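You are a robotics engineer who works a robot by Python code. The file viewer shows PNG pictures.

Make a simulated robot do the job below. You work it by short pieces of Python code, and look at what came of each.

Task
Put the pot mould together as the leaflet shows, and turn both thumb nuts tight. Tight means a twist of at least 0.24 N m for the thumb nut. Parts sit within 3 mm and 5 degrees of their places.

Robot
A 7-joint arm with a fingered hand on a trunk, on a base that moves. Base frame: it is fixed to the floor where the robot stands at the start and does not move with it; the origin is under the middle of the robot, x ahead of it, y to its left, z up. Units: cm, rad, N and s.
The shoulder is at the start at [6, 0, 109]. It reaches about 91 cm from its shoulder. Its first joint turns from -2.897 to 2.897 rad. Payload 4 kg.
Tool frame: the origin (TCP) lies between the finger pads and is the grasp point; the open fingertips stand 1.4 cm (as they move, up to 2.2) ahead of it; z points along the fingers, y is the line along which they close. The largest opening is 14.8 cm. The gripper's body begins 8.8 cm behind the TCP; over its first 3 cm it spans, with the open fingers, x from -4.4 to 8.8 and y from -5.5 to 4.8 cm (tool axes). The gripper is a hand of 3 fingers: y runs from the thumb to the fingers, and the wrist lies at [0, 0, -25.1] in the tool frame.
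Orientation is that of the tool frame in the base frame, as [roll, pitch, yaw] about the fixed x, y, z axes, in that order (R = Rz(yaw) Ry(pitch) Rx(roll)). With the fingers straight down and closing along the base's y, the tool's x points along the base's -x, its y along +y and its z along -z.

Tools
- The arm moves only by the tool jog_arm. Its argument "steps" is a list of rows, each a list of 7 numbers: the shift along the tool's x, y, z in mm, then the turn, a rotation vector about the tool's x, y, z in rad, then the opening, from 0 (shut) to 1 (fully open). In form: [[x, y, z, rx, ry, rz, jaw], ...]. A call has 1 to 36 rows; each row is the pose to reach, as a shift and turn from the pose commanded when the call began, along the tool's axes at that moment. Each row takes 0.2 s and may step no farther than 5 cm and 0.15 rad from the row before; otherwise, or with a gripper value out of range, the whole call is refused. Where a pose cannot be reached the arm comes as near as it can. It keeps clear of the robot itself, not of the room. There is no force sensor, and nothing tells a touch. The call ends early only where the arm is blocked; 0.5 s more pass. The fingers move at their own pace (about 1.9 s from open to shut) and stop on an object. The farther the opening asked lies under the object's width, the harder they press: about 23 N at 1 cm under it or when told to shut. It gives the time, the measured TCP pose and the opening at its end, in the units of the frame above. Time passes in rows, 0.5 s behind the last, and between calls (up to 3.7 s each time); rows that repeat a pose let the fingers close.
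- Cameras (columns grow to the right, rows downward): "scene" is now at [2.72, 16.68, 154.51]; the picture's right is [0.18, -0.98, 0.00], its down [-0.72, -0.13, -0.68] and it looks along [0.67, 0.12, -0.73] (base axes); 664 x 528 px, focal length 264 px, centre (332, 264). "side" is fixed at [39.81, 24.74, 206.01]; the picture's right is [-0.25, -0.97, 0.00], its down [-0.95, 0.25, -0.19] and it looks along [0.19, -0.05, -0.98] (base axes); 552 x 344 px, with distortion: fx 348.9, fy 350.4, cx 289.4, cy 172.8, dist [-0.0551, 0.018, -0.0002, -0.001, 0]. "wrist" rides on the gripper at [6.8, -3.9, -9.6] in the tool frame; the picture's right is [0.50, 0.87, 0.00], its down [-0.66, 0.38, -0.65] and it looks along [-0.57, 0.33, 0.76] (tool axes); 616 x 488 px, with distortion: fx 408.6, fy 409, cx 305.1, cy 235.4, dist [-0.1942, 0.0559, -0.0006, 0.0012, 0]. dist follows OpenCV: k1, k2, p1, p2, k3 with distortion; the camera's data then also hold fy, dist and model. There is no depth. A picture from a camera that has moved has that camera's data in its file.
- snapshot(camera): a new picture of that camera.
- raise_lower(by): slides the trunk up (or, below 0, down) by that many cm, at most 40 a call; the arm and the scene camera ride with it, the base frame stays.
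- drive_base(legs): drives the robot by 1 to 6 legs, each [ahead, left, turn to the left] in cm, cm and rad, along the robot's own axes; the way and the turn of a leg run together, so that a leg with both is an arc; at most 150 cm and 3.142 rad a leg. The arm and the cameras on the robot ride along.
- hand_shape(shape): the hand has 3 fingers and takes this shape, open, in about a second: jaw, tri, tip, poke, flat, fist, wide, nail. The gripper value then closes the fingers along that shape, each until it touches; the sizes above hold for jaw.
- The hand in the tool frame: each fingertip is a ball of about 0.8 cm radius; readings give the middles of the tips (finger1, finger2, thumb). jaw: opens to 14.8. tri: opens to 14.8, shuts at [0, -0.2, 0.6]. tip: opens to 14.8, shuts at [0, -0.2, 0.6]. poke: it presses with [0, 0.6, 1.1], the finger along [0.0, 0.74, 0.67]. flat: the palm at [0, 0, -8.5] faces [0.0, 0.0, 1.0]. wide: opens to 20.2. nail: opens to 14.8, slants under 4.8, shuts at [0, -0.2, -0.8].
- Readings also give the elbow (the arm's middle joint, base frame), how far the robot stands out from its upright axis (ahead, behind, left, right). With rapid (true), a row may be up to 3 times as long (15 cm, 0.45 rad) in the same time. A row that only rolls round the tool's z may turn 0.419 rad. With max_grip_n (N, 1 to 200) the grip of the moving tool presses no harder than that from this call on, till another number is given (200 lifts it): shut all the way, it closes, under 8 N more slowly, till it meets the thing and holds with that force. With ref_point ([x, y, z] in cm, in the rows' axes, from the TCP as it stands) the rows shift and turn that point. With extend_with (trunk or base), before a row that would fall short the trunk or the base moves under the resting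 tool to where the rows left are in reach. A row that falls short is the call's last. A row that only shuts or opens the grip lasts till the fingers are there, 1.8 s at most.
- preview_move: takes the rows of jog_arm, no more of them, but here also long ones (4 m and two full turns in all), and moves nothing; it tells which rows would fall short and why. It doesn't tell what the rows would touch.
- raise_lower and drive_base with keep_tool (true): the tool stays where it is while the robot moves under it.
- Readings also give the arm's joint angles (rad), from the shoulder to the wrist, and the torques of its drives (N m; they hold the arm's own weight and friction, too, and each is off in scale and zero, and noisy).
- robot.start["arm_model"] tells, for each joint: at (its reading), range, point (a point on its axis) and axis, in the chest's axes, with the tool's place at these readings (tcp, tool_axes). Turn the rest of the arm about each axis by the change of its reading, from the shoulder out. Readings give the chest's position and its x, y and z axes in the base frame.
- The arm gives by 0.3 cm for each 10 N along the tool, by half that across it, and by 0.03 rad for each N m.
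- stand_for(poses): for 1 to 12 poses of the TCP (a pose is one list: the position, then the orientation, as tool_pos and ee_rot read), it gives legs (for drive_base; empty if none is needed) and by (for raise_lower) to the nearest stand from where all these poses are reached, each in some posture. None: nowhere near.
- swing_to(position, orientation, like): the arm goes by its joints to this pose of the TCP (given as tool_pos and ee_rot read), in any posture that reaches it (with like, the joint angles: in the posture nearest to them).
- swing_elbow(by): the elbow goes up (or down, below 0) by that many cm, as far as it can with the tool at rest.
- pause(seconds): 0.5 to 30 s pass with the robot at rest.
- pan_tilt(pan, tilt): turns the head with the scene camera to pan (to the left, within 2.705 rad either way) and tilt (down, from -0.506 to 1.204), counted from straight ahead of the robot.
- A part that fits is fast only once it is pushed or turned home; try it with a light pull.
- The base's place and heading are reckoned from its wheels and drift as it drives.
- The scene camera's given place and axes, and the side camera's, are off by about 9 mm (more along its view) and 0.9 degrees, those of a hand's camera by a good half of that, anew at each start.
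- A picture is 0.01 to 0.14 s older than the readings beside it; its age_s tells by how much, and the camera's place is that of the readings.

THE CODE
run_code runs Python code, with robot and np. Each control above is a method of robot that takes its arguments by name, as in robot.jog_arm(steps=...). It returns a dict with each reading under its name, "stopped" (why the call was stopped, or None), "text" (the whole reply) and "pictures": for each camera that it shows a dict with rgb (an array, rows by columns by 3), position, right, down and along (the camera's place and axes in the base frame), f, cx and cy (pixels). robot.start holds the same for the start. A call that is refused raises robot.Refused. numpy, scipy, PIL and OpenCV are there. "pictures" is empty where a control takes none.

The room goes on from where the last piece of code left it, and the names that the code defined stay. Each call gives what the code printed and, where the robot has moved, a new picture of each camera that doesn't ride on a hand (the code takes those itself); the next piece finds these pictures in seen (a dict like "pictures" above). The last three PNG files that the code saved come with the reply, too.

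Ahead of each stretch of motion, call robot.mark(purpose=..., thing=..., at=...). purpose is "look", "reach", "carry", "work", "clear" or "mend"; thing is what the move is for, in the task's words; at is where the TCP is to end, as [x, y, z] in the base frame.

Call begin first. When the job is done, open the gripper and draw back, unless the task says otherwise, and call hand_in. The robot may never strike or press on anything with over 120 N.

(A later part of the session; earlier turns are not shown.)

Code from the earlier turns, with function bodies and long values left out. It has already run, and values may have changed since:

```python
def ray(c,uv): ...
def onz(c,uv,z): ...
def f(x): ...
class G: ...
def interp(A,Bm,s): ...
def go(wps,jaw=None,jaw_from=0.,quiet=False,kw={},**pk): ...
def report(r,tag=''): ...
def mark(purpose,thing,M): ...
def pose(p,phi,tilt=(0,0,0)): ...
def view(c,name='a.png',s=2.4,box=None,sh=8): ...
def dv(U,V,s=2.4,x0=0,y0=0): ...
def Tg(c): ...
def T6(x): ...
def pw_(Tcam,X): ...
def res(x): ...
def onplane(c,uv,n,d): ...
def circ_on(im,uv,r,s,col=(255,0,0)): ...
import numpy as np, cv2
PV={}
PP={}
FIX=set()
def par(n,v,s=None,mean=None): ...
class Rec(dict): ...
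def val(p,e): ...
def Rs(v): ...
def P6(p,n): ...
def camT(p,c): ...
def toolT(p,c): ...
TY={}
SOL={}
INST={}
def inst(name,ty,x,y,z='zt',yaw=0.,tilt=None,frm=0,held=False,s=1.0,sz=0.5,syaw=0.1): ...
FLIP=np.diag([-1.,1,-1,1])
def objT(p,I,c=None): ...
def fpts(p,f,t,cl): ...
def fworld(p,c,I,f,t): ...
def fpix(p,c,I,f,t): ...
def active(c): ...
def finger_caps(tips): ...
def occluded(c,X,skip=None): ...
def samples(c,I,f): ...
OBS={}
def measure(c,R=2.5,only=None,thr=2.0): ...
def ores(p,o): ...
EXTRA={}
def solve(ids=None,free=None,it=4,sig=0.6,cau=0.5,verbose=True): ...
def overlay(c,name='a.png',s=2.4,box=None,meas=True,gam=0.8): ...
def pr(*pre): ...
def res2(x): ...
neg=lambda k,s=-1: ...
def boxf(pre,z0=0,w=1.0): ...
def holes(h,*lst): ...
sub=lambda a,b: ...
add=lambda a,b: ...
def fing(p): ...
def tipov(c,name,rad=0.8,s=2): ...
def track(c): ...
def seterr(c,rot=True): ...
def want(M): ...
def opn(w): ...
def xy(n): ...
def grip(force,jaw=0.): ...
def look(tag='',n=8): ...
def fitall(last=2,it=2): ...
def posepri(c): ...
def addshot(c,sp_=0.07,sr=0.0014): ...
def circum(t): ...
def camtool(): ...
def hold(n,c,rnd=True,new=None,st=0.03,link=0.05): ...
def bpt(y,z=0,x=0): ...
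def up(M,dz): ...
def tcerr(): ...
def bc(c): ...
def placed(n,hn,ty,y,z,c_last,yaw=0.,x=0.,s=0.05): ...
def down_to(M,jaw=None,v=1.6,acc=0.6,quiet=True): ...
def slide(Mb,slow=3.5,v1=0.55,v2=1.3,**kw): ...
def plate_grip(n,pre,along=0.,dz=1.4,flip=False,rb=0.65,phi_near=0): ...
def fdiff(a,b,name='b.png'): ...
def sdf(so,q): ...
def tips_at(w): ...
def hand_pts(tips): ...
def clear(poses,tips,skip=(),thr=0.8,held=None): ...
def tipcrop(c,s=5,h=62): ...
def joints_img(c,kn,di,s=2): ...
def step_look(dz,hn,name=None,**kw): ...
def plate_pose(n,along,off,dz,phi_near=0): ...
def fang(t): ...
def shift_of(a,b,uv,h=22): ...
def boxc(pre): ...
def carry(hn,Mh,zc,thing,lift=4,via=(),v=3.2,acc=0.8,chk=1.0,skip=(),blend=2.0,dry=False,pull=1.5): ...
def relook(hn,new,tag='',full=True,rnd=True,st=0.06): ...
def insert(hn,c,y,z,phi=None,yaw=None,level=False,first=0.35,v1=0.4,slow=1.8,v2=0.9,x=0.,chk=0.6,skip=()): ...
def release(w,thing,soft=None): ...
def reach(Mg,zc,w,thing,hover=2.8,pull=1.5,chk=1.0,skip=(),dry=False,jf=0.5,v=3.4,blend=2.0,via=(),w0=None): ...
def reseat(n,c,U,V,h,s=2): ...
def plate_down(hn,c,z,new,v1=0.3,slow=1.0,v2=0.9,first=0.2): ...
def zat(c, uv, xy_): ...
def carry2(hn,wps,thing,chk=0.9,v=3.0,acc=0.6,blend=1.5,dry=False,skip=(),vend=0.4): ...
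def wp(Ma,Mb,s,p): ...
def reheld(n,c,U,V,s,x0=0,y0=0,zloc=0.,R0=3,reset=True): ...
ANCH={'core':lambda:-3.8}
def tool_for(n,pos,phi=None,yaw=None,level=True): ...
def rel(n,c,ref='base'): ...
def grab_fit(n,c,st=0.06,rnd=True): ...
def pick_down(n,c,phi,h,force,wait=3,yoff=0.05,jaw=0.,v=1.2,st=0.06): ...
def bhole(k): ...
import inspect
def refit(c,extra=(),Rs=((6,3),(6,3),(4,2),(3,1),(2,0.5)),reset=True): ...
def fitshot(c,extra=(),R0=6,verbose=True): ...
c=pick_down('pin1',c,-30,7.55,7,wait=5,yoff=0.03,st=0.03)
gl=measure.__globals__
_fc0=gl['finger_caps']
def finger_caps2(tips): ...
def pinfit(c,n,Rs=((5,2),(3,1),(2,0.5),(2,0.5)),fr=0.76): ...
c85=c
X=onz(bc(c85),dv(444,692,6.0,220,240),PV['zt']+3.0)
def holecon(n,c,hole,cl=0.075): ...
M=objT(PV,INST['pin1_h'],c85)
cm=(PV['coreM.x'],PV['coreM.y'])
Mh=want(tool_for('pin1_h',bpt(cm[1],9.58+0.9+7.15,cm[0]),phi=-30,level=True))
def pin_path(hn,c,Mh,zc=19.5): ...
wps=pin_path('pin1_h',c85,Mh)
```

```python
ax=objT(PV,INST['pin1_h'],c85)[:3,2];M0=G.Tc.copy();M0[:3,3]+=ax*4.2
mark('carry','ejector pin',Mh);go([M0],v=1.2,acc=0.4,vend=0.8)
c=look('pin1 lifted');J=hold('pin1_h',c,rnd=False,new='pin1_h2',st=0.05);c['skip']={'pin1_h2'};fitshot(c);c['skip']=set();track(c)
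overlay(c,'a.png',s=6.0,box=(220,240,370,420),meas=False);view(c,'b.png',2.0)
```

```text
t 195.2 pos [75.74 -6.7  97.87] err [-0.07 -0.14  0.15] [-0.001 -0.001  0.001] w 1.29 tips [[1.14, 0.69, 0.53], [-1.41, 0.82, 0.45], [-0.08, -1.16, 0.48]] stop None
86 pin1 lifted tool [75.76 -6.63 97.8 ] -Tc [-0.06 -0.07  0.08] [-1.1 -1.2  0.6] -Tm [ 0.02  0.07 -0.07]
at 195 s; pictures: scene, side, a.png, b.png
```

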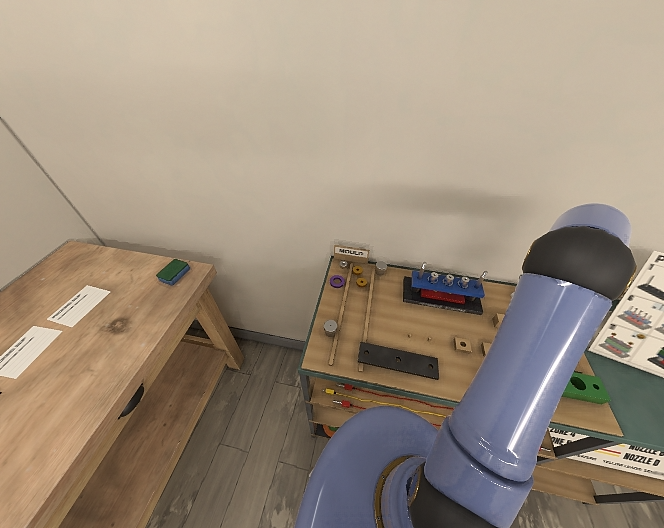

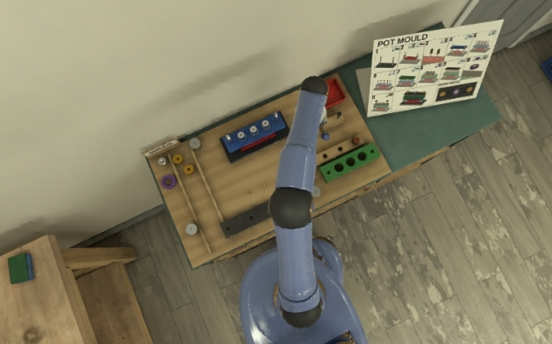

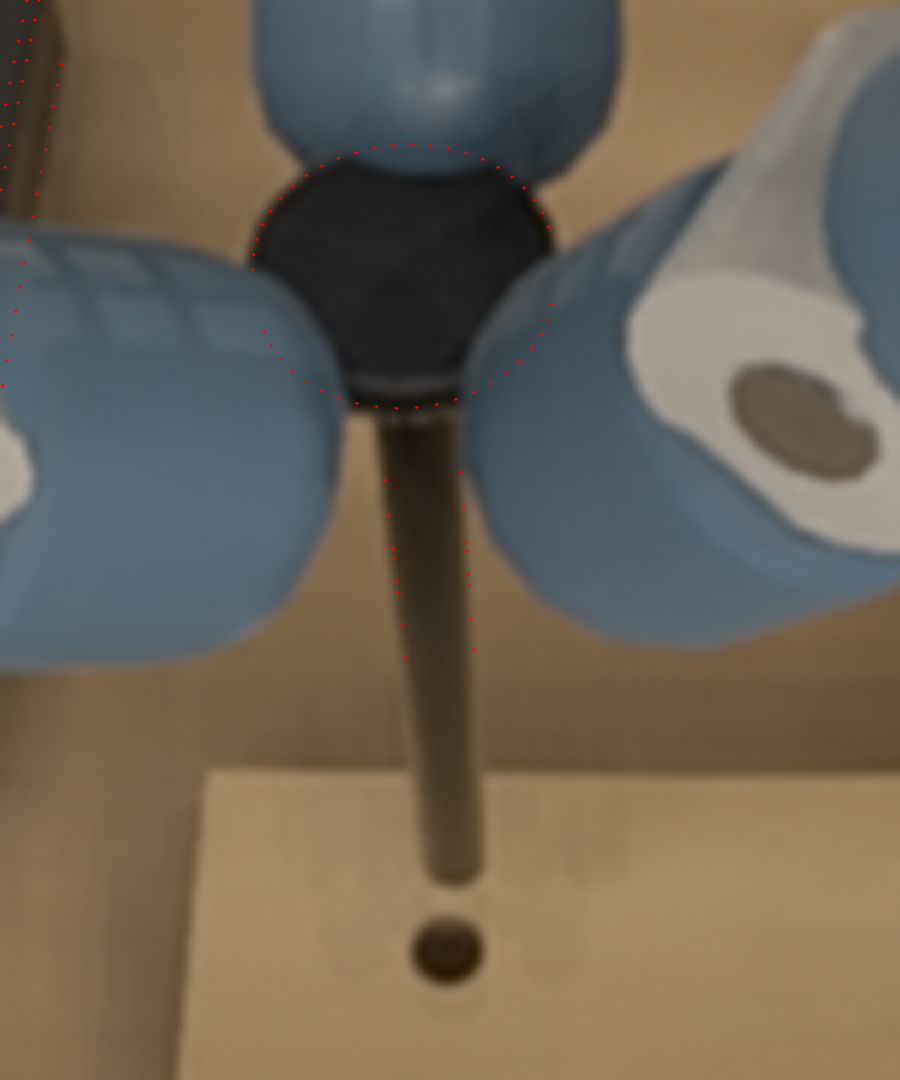

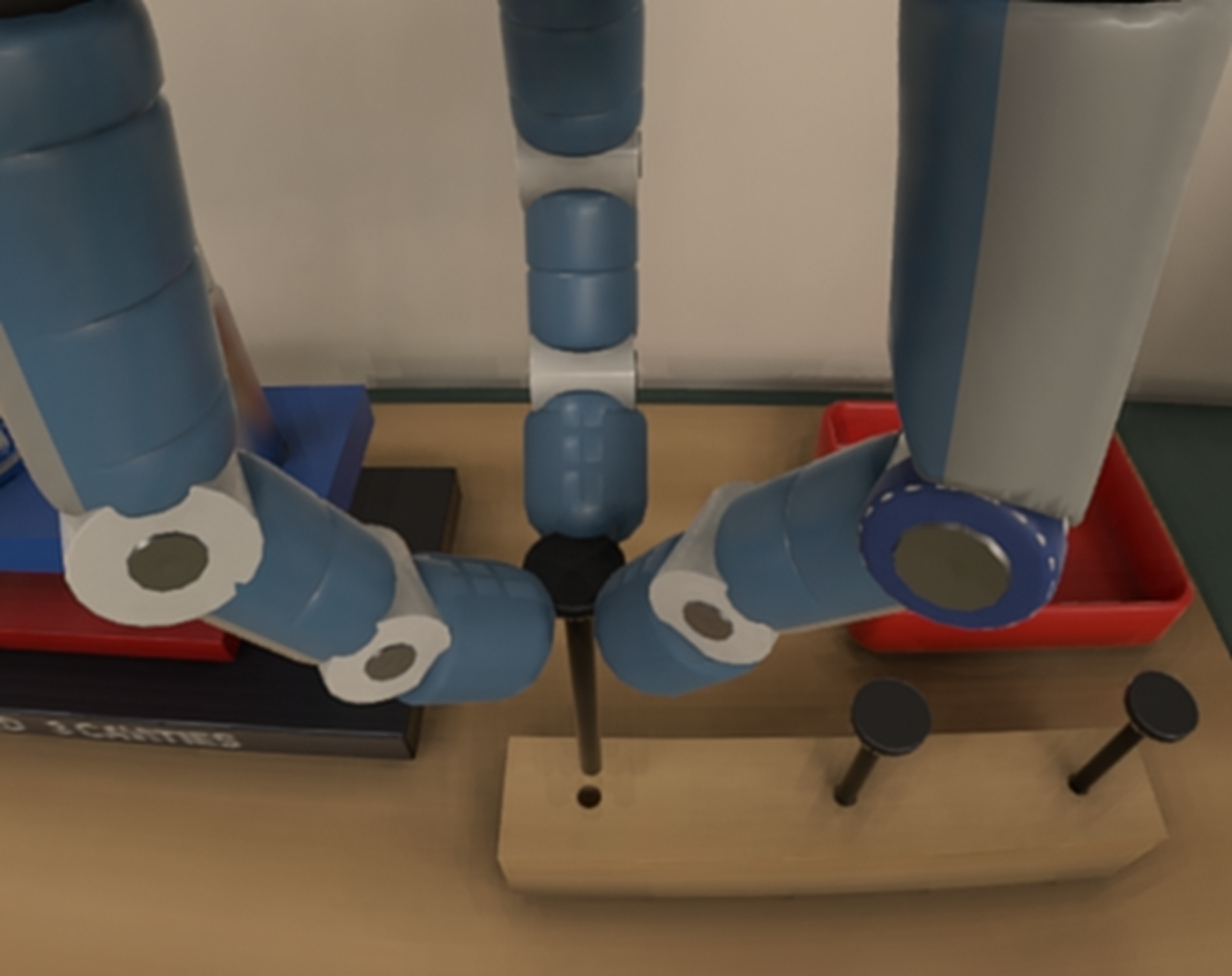

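```python
c86=c
TY['pinH']=[('c',0,0,-0.02,'pn_r','back',0.8),('c',0,0,lambda p:-p['pn_t']+0.02,'pn_r','front',0.8),('s',0,0,lambda p:-p['pn_L']+0.1,-2.6,'pn_rs','pn_rs',1.0),('s',0,0,-3.2,-1.8,'pn_rs','pn_rs',0.7),('c',0,0,lambda p:-p['pn_L']+0.02,lambda p:p['pn_rs']-0.01,'front',1.0)];SOL['pinH']=SOL['pin']
INST['pin1_h2']['ty']='pinH'
def tipguess(n,c,U,V,s,x0,y0):
    # set tilt so that the tip's centre lies on the ray through the given pixel
    p,v=ray(camtool(),dv(U,V,s,x0,y0));p=FLIP[:3,:3]@p;v=FLIP[:3,:3]@v
    h=np.array([PV[n+'.x'],PV[n+'.y'],PV[n+'.z']]);X=p+v*(h[2]-PV['pn_L']-p[2])/v[2];d=(h-X)/np.linalg.norm(h-X)
    PV[n+'.tx'],PV[n+'.ty']=-d[1],d[0];PP[n+'.tx']=(-d[1],0.1);PP[n+'.ty']=(d[0],0.1)
n='pin1_h2';PP[n+'.z']=(PV['pin1_h.z'],0.04)
def headres(c,n):
    return [(o['fi'],len(o['t']),ores(PV,o).mean().round(2)) for o in OBS[c['id']] if o['I']['name']==n]
print('in rack',headres(c85,'pin1_h'))
for L in(6.4,6.8,7.18):
    PV['pn_L']=L;tipguess(n,c,454,860,6.0,220,240);pinfit(c,n);M=objT(PV,INST[n],c);print(L,M[:3,2],(M@[0,0,-L,1])[:3]-[0,0,PV['zt']],headres(c,n))
overlay(c,'a.png',s=6.0,box=(220,240,370,420),meas=True)
print('hole',onz(bc(c),dv(447,950,6.0,220,240),PV['zt']+3.0))
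```

```text
in rack [(0, 13, np.float64(-0.31)), (1, 4, np.float64(-0.69)), (2, 8, np.float64(0.12)), (3, 7, np.float64(0.33))]
pin1_h2. x=0.231(26) y=0.285(19) z=-0.287(36) a=0.441(100) tx=-0.056(3) ty=0.074(4)
6.4 [0.091 0.013 0.996] [75.519 -6.588  5.079] [(0, 14, np.float64(0.06)), (1, 5, np.float64(0.33)), (2, 22, np.float64(0.59)), (3, 8, np.float64(0.05)), (4, 5, np.float64(0.01))]
pin1_h2. x=0.225(29) y=0.279(22) z=-0.289(37) a=0.441(100) tx=-0.038(3) ty=0.047(4)
6.8 [0.058 0.01  0.998] [75.695 -6.574  4.662] [(0, 14, np.float64(0.11)), (1, 5, np.float64(0.87)), (2, 24, np.float64(0.51)), (3, 8, np.float64(0.0)), (4, 5, np.float64(0.0))]
pin1_h2. x=0.164(27) y=0.240(20) z=-0.259(37) a=0.441(100) tx=-0.018(3) ty=0.018(3)
7.18 [0.024 0.007 1.   ] [75.849 -6.56   4.303] [(0, 13, np.float64(-0.27)), (1, 5, np.float64(-0.58)), (2, 26, np.float64(0.43)), (3, 8, np.float64(-0.08)), (4, 5, np.float64(-0.04))]
hole [75.675 -6.466 89.058]
at 195 s; pictures: a.png
```

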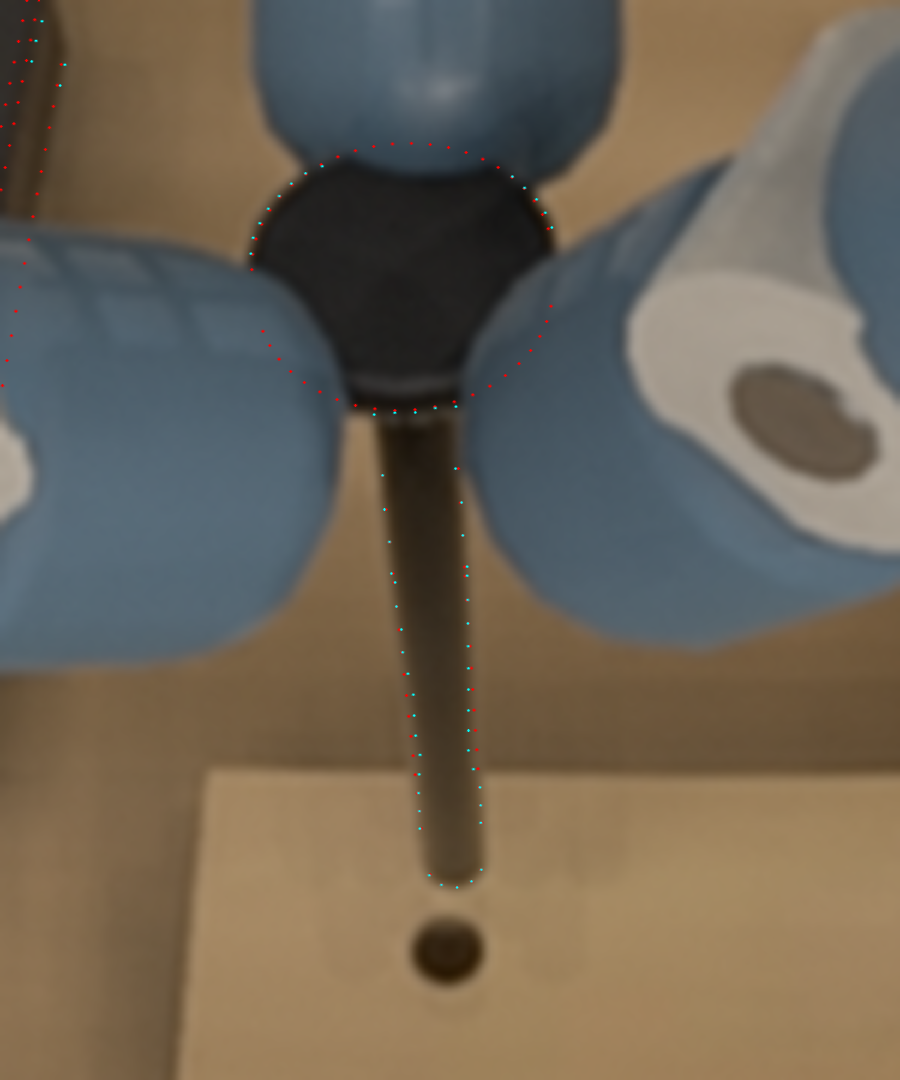

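```python
PV['pn_L']=7.15;FIX.add('pn_L');tipguess(n,c,454,860,6.0,220,240);pinfit(c,n)
# add the core's countersink to the model
tcerr();cm=(PV['coreM.x'],PV['coreM.y']);print(cm)
Mh=want(tool_for(n,bpt(cm[1],9.58+0.8+7.15,cm[0]),phi=-30,level=True))
M0=up(G.Tc,4);M1=interp(G.Tc,Mh,0.25);M1[2,3]=PV['zt']+19;M2=interp(G.Tc,Mh,0.93);M2[:3,:3]=Mh[:3,:3];M2[2,3]=PV['zt']+20.6
wps=[M0,M1,M2,up(Mh,1.2),Mh];carry2(n,wps,'ejector pin',dry=True)
```

```text
pin1_h2. x=0.163(27) y=0.240(20) z=-0.258(37) a=0.438(100) tx=-0.019(3) ty=0.020(3)
(np.float64(0.0002392806838193459), np.float64(-0.07447391638005331))
clear {'HELD-coreM': '0.84@97%'}
at 195 s; pictures: none, as the robot has not moved
```

```python
carry2(n,wps,'ejector pin',chk=0.6)
def pinlook(hn,new,tag=None):
    c=look(tag or new);hold(hn,c,rnd=False,new=new,st=0.05)
    for k in('.x','.y','.z','.tx','.ty'): PV[new+k]=PV[hn+k]
    PP[new+'.z']=(PV[hn+'.z'],0.04)
    c['skip']={new};fitshot(c);c['skip']=set();pinfit(c,new);track(c);rel(new,c);return c
c=pinlook(n,'pin1_h3');print(cm)
overlay(c,'a.png',s=5.0,box=(190,240,400,460),meas=True);view(c,'b.png',2.0)
```

```text
clear {}
 t 198.5 pos [ 82.56  10.24 103.85] err [-0.06  0.07  0.06] [-0.001 -0.002 -0.001] w 1.33 tips [[1.08, 0.66, 0.64], [-1.45, 0.68, 0.43], [-0.08, -1.16, 0.48]] stop None
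pin1_h3. x=0.144(29) y=0.220(21) z=-0.246(37) a=0.439(100) tx=-0.021(3) ty=0.013(4)
87 pin1_h3 tool [ 82.64  10.24 103.82] -Tc [0.02 0.07 0.03] [-2.  -1.5 -0.4] -Tm [ 0.08  0.   -0.03]
pin1_h3 in base [-0.055 -0.069 17.528] anchor [-0.005 -0.119 10.378] rot [-0.007 -0.007] yaw -0.0711
(np.float64(0.0002392806838193459), np.float64(-0.07447391638005331))
at 198 s; pictures: scene, side, a.png, b.png
```

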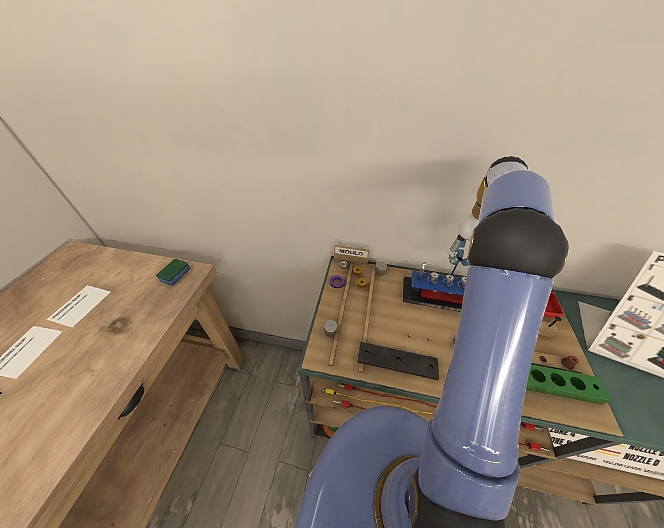

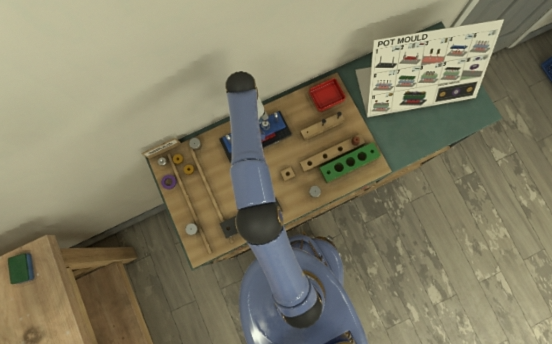

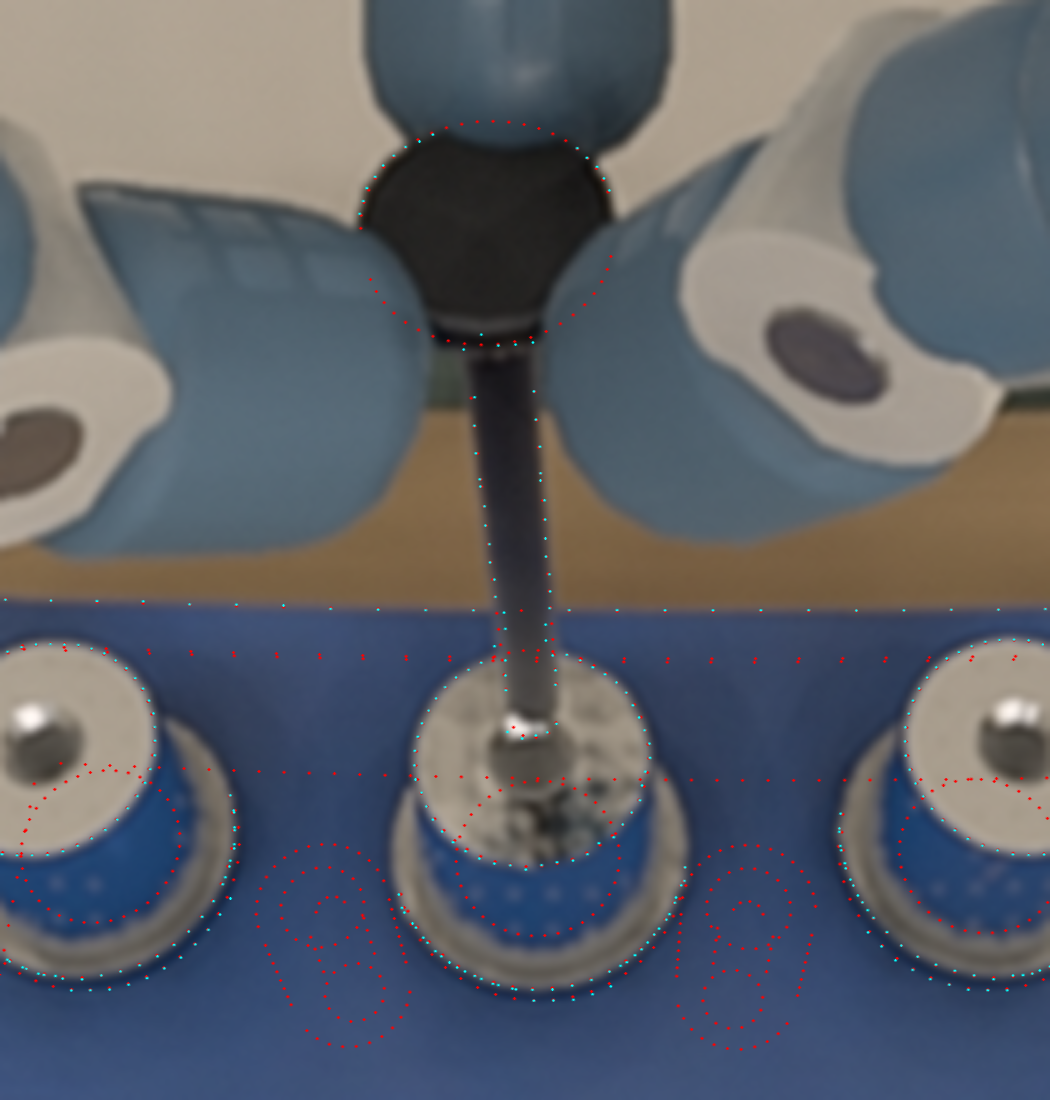

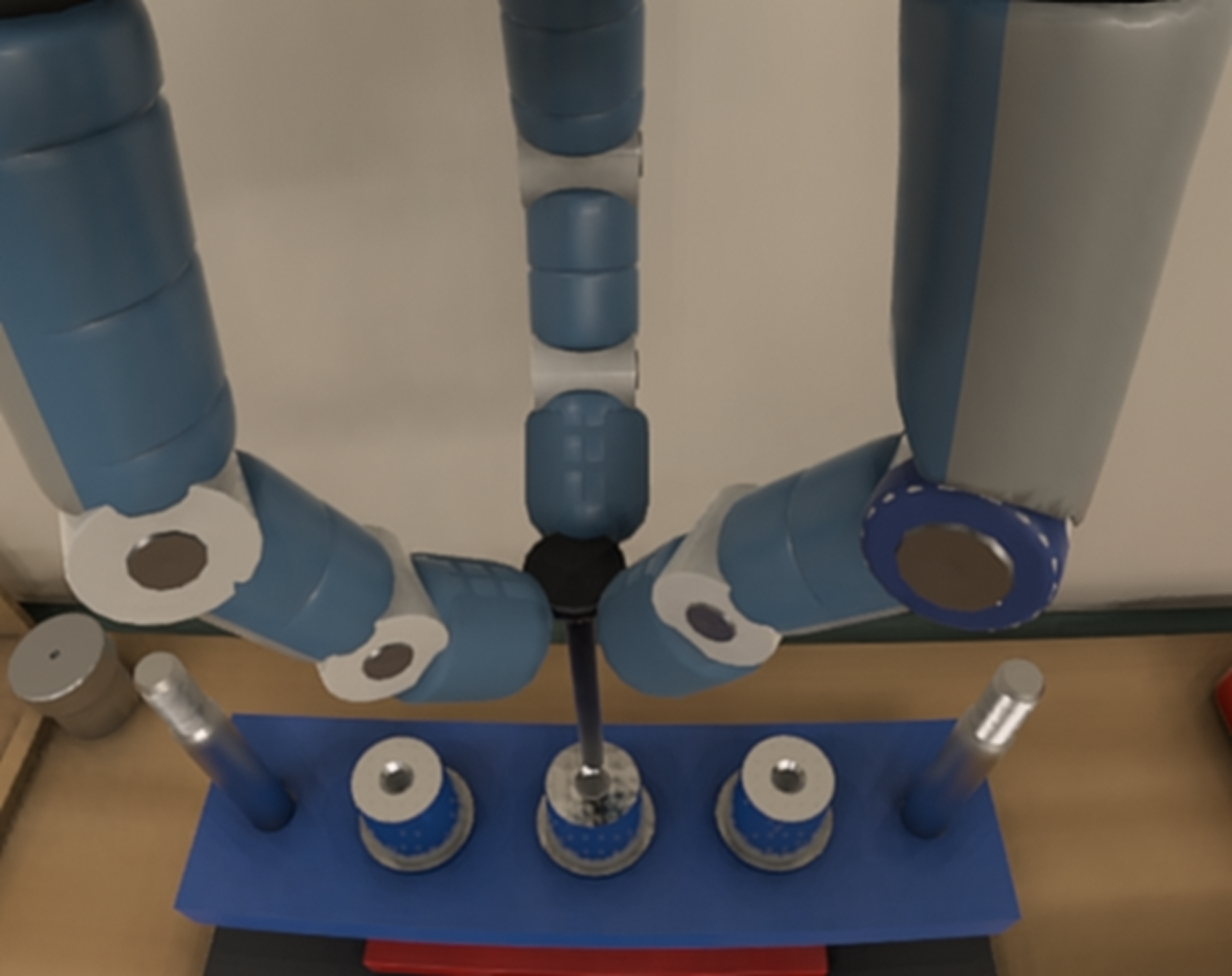

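```python
def fitall(last=2,it=2):
    for i in list(OBS)[-last:]:
        cc=G.shots[i];measure(cc,2,only=[I['name'] for I in active(cc) if not(I['held'] and I['ty'].startswith('pin'))])
    solve(it=it,cau=0.4,free=lambda k:not k.startswith('pn_'))
fitall(1,2);pr('coreL.','coreM.','coreR.');rel('pin1_h3',c)
cm=(PV['coreM.x'],PV['coreM.y'])
insert('pin1_h3',c,cm[1],9.58-0.9+7.15,-30,x=cm[0],level=True,v1=0.28,slow=3,first=0.25,chk=0.4)
c=pinlook('pin1_h3','pin1_h4');overlay(c,'a.png',s=5.0,box=(190,240,400,460),meas=False)
```

```text
fit n 26723 median 0.22 px >1px 0.06
coreL. x=-0.045(13) y=4.471(10) z=9.549(23) a=0.000(5)
coreM. x=-0.010(16) y=-0.069(7) z=9.552(25) a=0.000(5)
coreR. x=0.057(19) y=-4.541(12) z=9.607(40) a=0.000(5)
pin1_h3 in base [-0.091 -0.068 17.562] anchor [-0.015 -0.118 10.413] rot [-0.007 -0.011] yaw -0.0712
clear {}
 t 200.4 pos [ 82.72  10.3  102.11] err [0.02 0.13 0.05] [-0.001  0.001 -0.001] w 1.33 tips [[1.08, 0.66, 0.64], [-1.39, 0.8, 0.49], [-0.08, -1.16, 0.48]] stop None
pin1_h4. x=0.150(26) y=0.250(20) z=-0.265(37) a=0.438(100) tx=-0.066(15) ty=0.064(20)
88 pin1_h4 tool [ 82.72  10.23 102.05] -Tc [ 0.01  0.06 -0.01] [-1.6 -0.3 -1.2] -Tm [-0.01 -0.07 -0.06]
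pin1_h4 in base [ 0.04  -0.059 15.777] anchor [-0.473 -0.163  8.646] rot [-0.015  0.072] yaw -0.0725
at 200 s; pictures: scene, side, a.png
```

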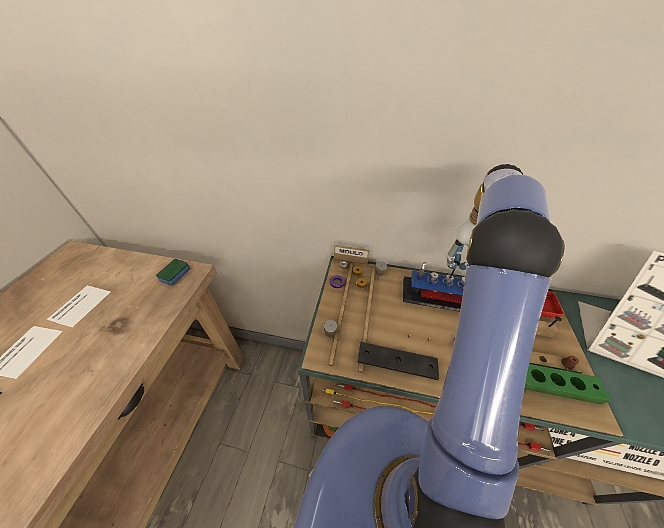

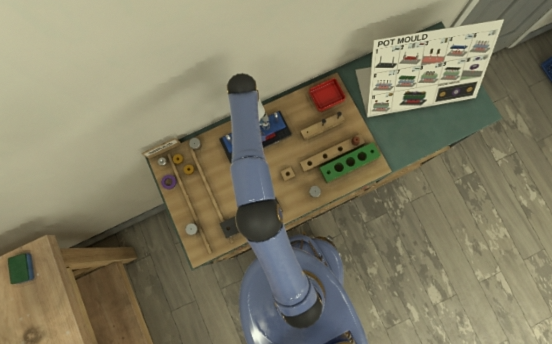

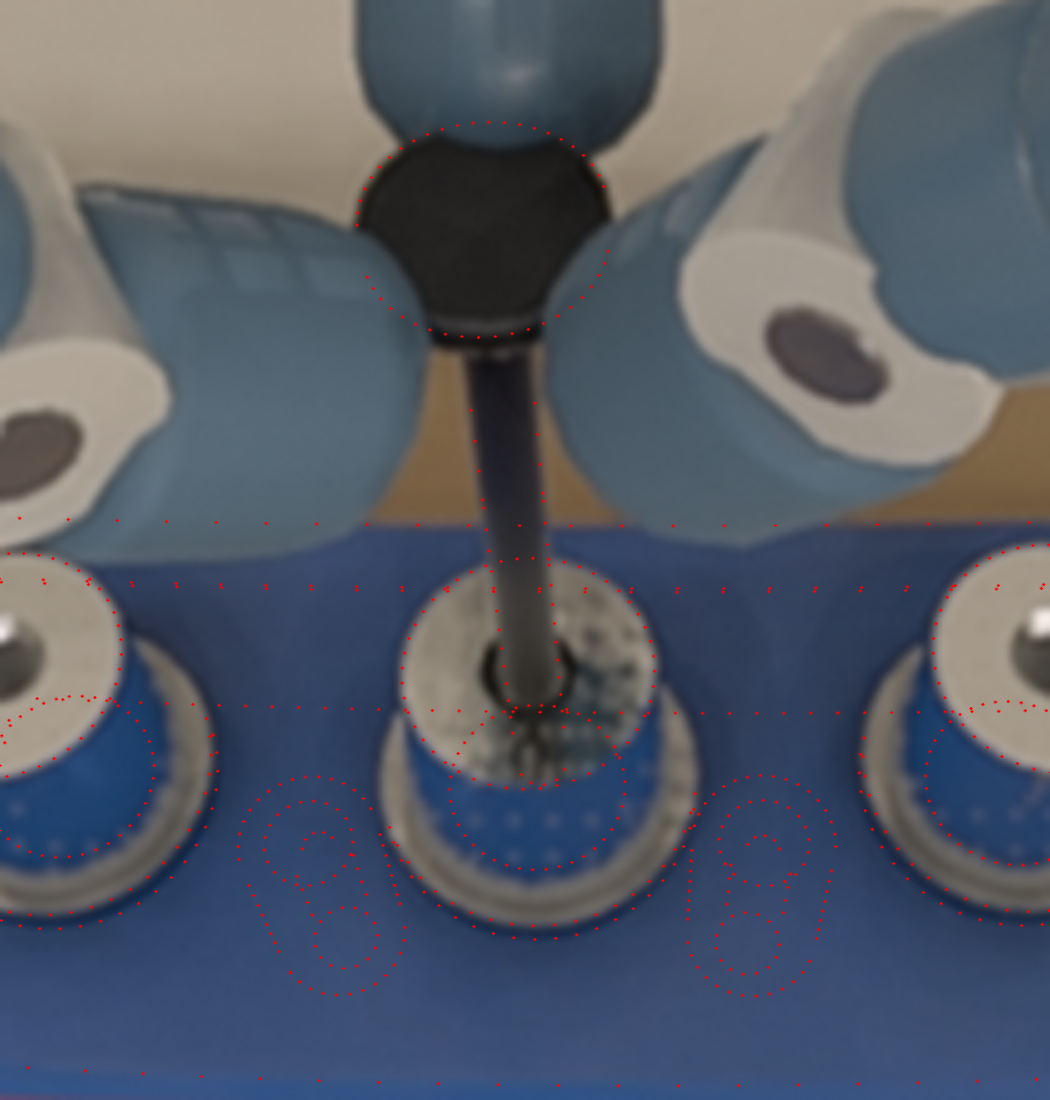

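```python
def pin_restore(new,old):
    for k in('.x','.y','.z','.tx','.ty'): PV[new+k]=PV[old+k];PP[new+k]=(PV[old+k],0.02)
    for i in OBS: OBS[i]=[o for o in OBS[i] if o['I']['name']!=new]
pin_restore('pin1_h4','pin1_h3')
insert('pin1_h4',c,cm[1],10.72,-30,x=cm[0],level=True,v1=0.5,slow=1.0,v2=1.0,first=0.4,chk=0.3)
c=look('pin1 down');c['skip']={'pin1_h4'};fitshot(c);track(c);rel('pin1_h4',c);print(G.last['joint torques']);overlay(c,'a.png',s=5.0,box=(190,220,400,420),meas=False)
```

```text
clear {'f1tip-coreM': '-0.01@90%', 'f2tip-coreM': '0.19@90%', 'thtip-coreM': '0.15@90%'}
 t 202.4 pos [82.82 10.3  97.06] err [0.11 0.12 0.07] [-0.003  0.002 -0.002] w 1.33 tips [[1.14, 0.67, 0.64], [-1.39, 0.8, 0.49], [-0.08, -1.16, 0.48]] stop None
89 pin1 down tool [82.84 10.31 97.  ] -Tc [0.13 0.12 0.01] [-1.3  0.7 -1.4] -Tm [ 0.02  0.01 -0.06]
pin1_h4 in base [ 0.105 -0.003 10.74 ] anchor [ 0.098 -0.001  3.59 ] rot [0.    0.001] yaw -0.0716
[-0.27, -13.0, -1.3, -8.32, -0.05, -0.27, -0.1]
at 202 s; pictures: scene, side, a.png
```

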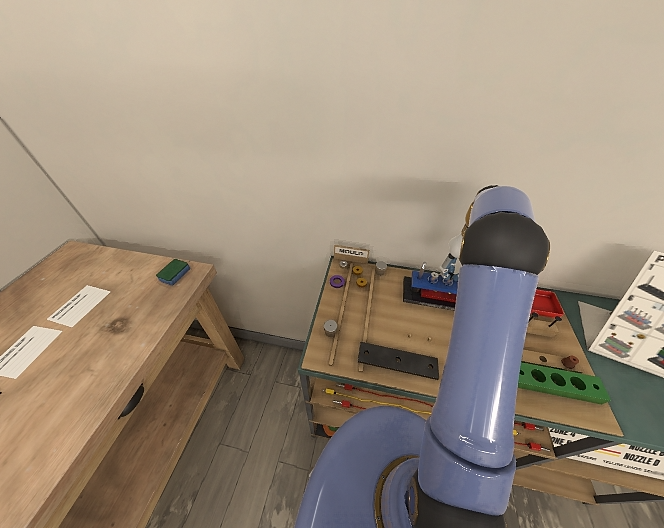

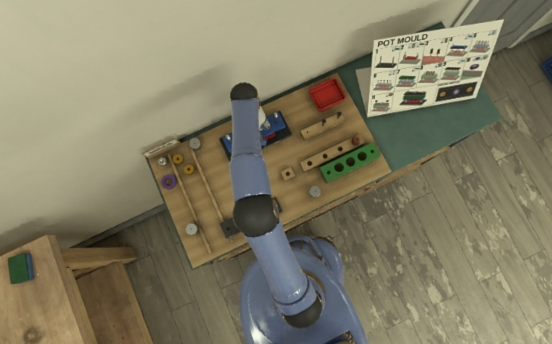

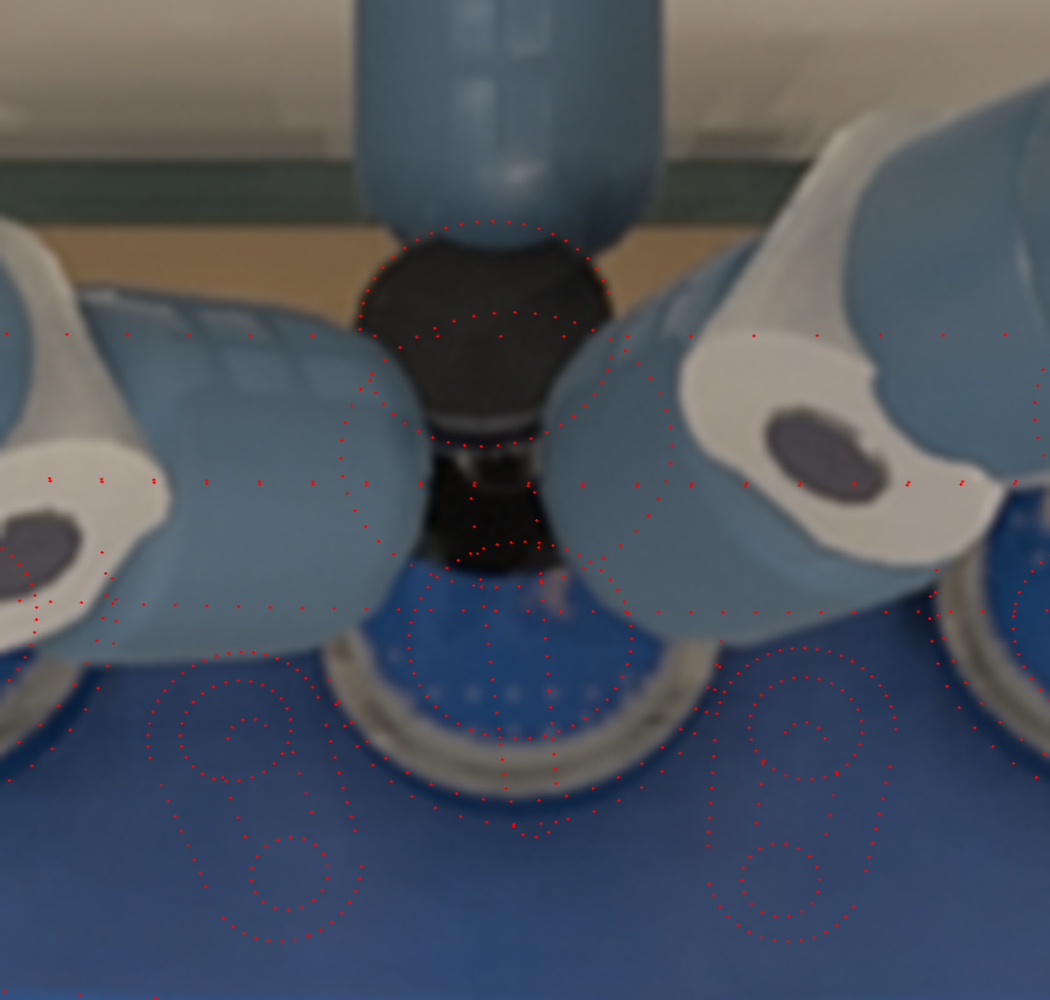

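```python
release(2.7,'ejector pin')
TY['pinP']=[('c',0,0,-0.02,'pn_r','back',0.8),('c',0,0,-0.02,'pn_r','front',0.3)];SOL['pinP']=[('c',0,0,-0.3,0,'pn_r')]
placed('pinM','pin1_h4','pinP',cm[1],9.88,c,x=cm[0],s=0.06)
c=look('pinM released');c['skip']={'pinM'};fitshot(c);c['skip']=set();track(c);overlay(c,'a.png',s=5.0,box=(190,220,400,420),meas=False);view(c,'b.png',5.0,box=(190,220,400,420))
```

```text
90 pinM released tool [82.83 10.28 96.96] -Tc [ 0.12  0.1  -0.03] [-0.7  0.1 -1.2] -Tm [ 0.   -0.01 -0.08]
at 204 s; pictures: scene, side, a.png, b.png
```

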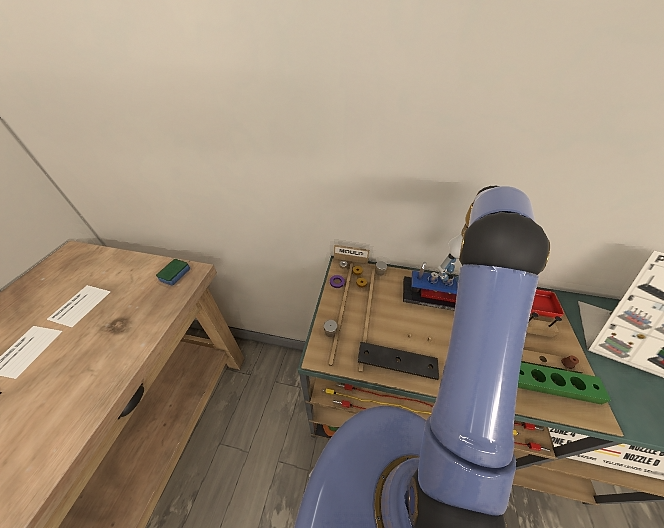

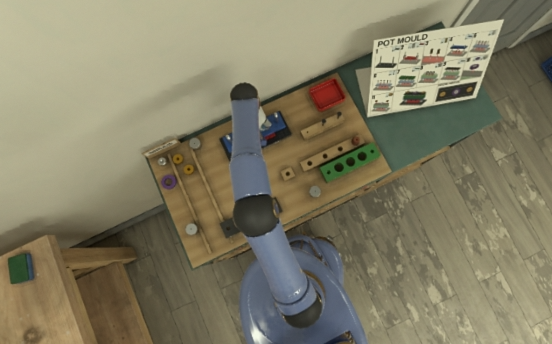

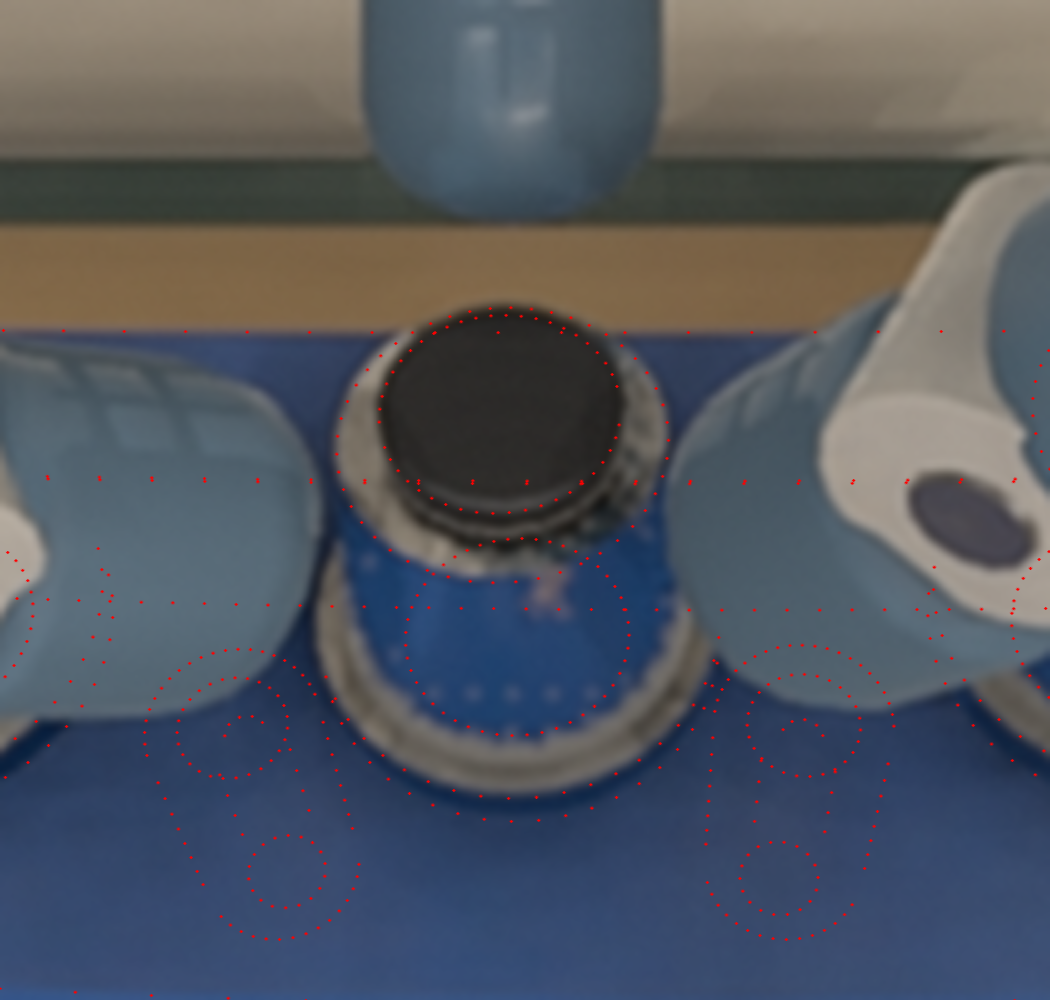

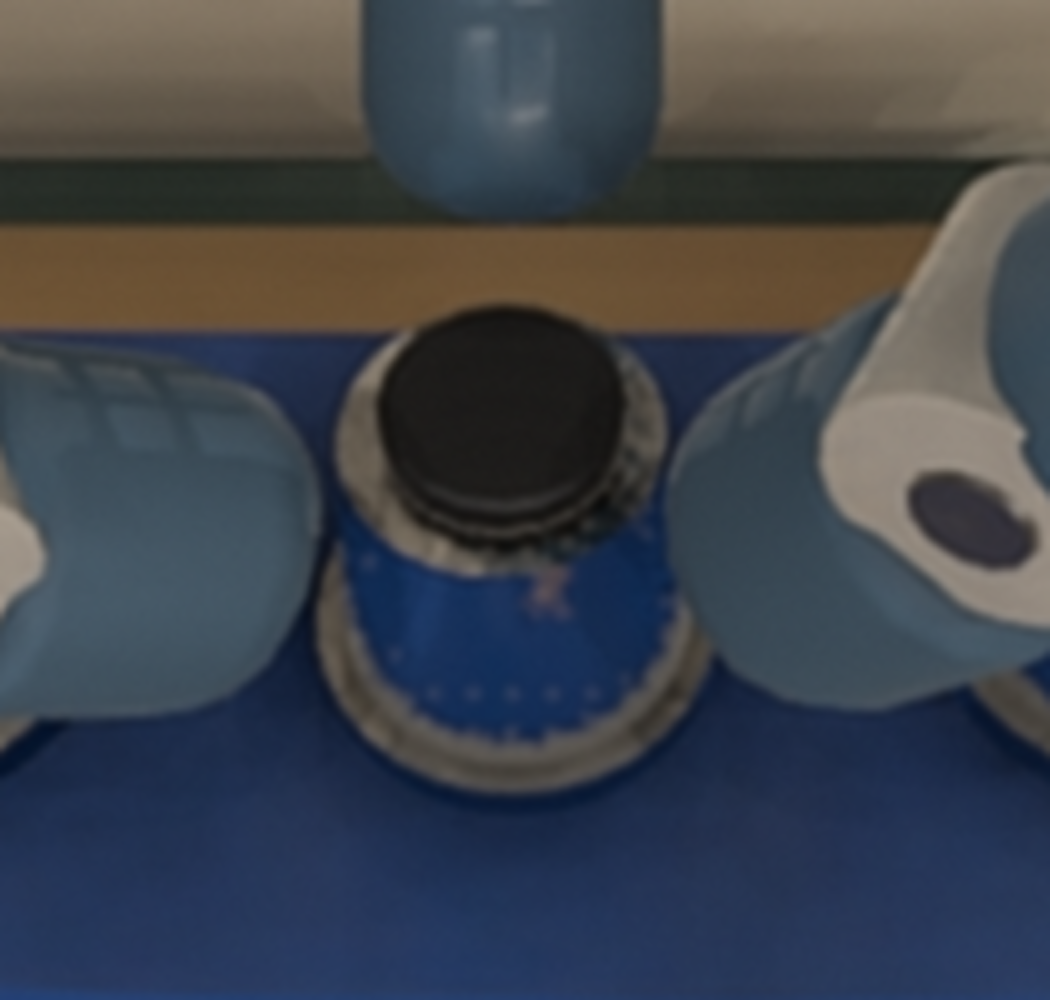

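```python
tcerr()
Mg=want(pose([*xy('pin2'),PV['zt']+7.55],-10))
reach(Mg,PV['zt']+16.5,2.7,'ejector pin',hover=2.5,jf=0,chk=0.6,dry=True)
```

```text
clear {'f1tip-coreM': '0.48@0%', 'f2tip-coreM': '0.37@0%', 'f2tip-pinM': '0.50@0%'}
clear {'f1tip-pin2': '0.59@98%', 'f2tip-pin2': '0.53@98%'}
at 204 s; pictures: none, as the robot has not moved
```

```python
reach(Mg,PV['zt']+16.5,2.7,'ejector pin',hover=2.5,jf=0,chk=0.3)
c=look('pin2 hover');fitshot(c,['pin2']);fitall(1,2);pr('pin2.','pin3.');track(c);overlay(c,'a.png',s=2.0,meas=True)
```

```text
clear {}
clear {}
 t 206.9 pos [ 75.52 -12.2   96.04] err [-0.03  0.32  0.02] [ 0.004 -0.001  0.   ] w 2.71 tips [[1.79, 1.14, 0.66], [-1.8, 0.99, 0.63], [-0.01, -2.17, 0.47]] stop None
fit n 28405 median 0.22 px >1px 0.07
pin2. x=75.589(15) y=-12.463(12) a=-0.078(67) tx=-0.002(2) ty=-0.000(4)
pin3. x=75.502(18) y=-18.468(15) a=-0.001(100) tx=-0.001(3) ty=0.001(4)
91 pin2 hover tool [ 75.59 -12.37  96.  ] -Tc [ 0.04  0.15 -0.02] [ 1.2 -0.9  0.6] -Tm [ 0.07 -0.17 -0.04]
at 207 s; pictures: scene, side, a.png
```

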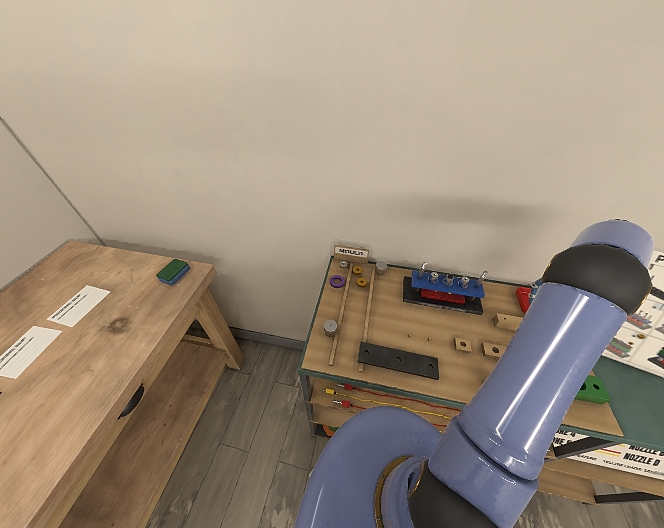

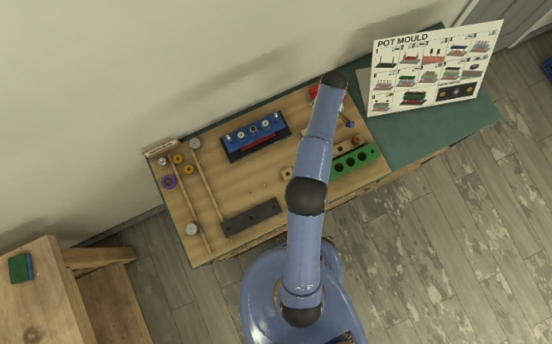

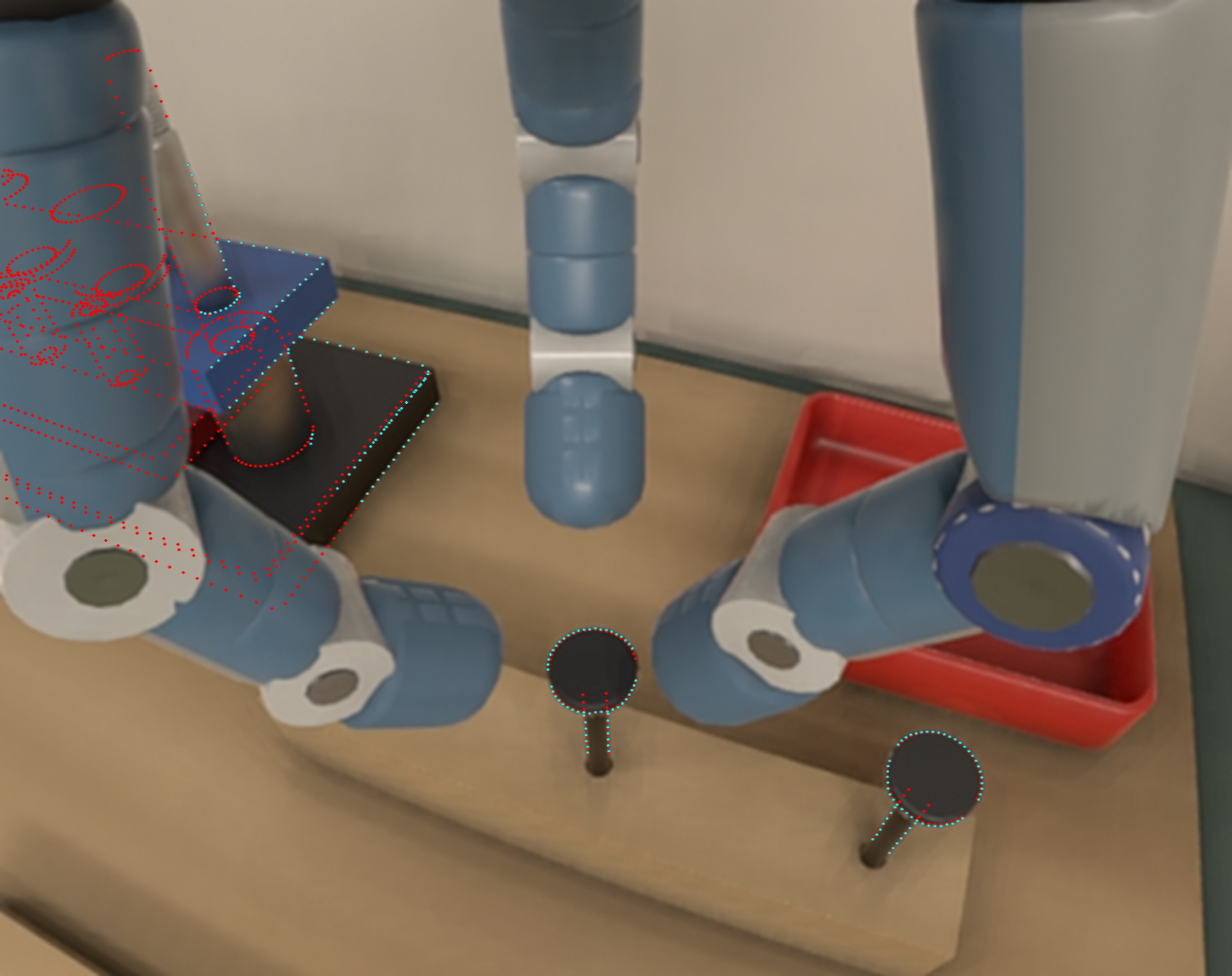

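```python
def pin_pick(n,c,phi):
    hole=np.array(xy(n))
    c=pick_down(n,c,phi,7.58,7,wait=5,yoff=0.08,st=0.03);track(c);h=n+'_h'
    EXTRA.pop('cc'+h,None);INST[h]['ty']='pinG';pinfit(c,h);holecon(h,c,hole);pinfit(c,h)
    M=objT(PV,INST[h],c);print(M[:3,3]-[*hole,PV['zt']],M[:3,2],headres(c,h));overlay(c,'a.png',s=6.0,box=(220,240,370,390),meas=True)
    return c
c=pin_pick('pin2',c,-10)
```

```text
t 210.0 pos [ 75.59 -12.39  93.87] err [0.06 0.3  0.25] [ 0.002 -0.     0.   ] w 1.38 tips [[1.03, 0.59, 0.44], [-1.18, 0.63, 0.51], [-0.06, -1.37, 0.47]] stop None
pin2_h. x=0.061(45) y=-0.038(39) z=-0.548(52) a=0.096(100) tx=0.022(18) ty=0.021(25)
92 pin2 grip tool [ 75.58 -12.56  93.74] -Tc [0.05 0.14 0.12] [ 0.6 -0.7  1. ] -Tm [-0.01 -0.17 -0.13]
pin2_h. x=0.023(30) y=-0.033(23) z=-0.525(46) a=0.094(100) tx=0.025(13) ty=0.003(20)
pin2_h. x=0.021(28) y=-0.039(22) z=-0.518(42) a=0.096(100) tx=0.024(6) ty=0.006(8)
[ 0.009 -0.139  7.204] [ 0.001 -0.025  1.   ] [(0, 6, np.float64(-0.32)), (1, 6, np.float64(-0.27)), (2, 8, np.float64(-0.26)), (3, 8, np.float64(-0.16))]
at 210 s; pictures: scene, side, a.png
```

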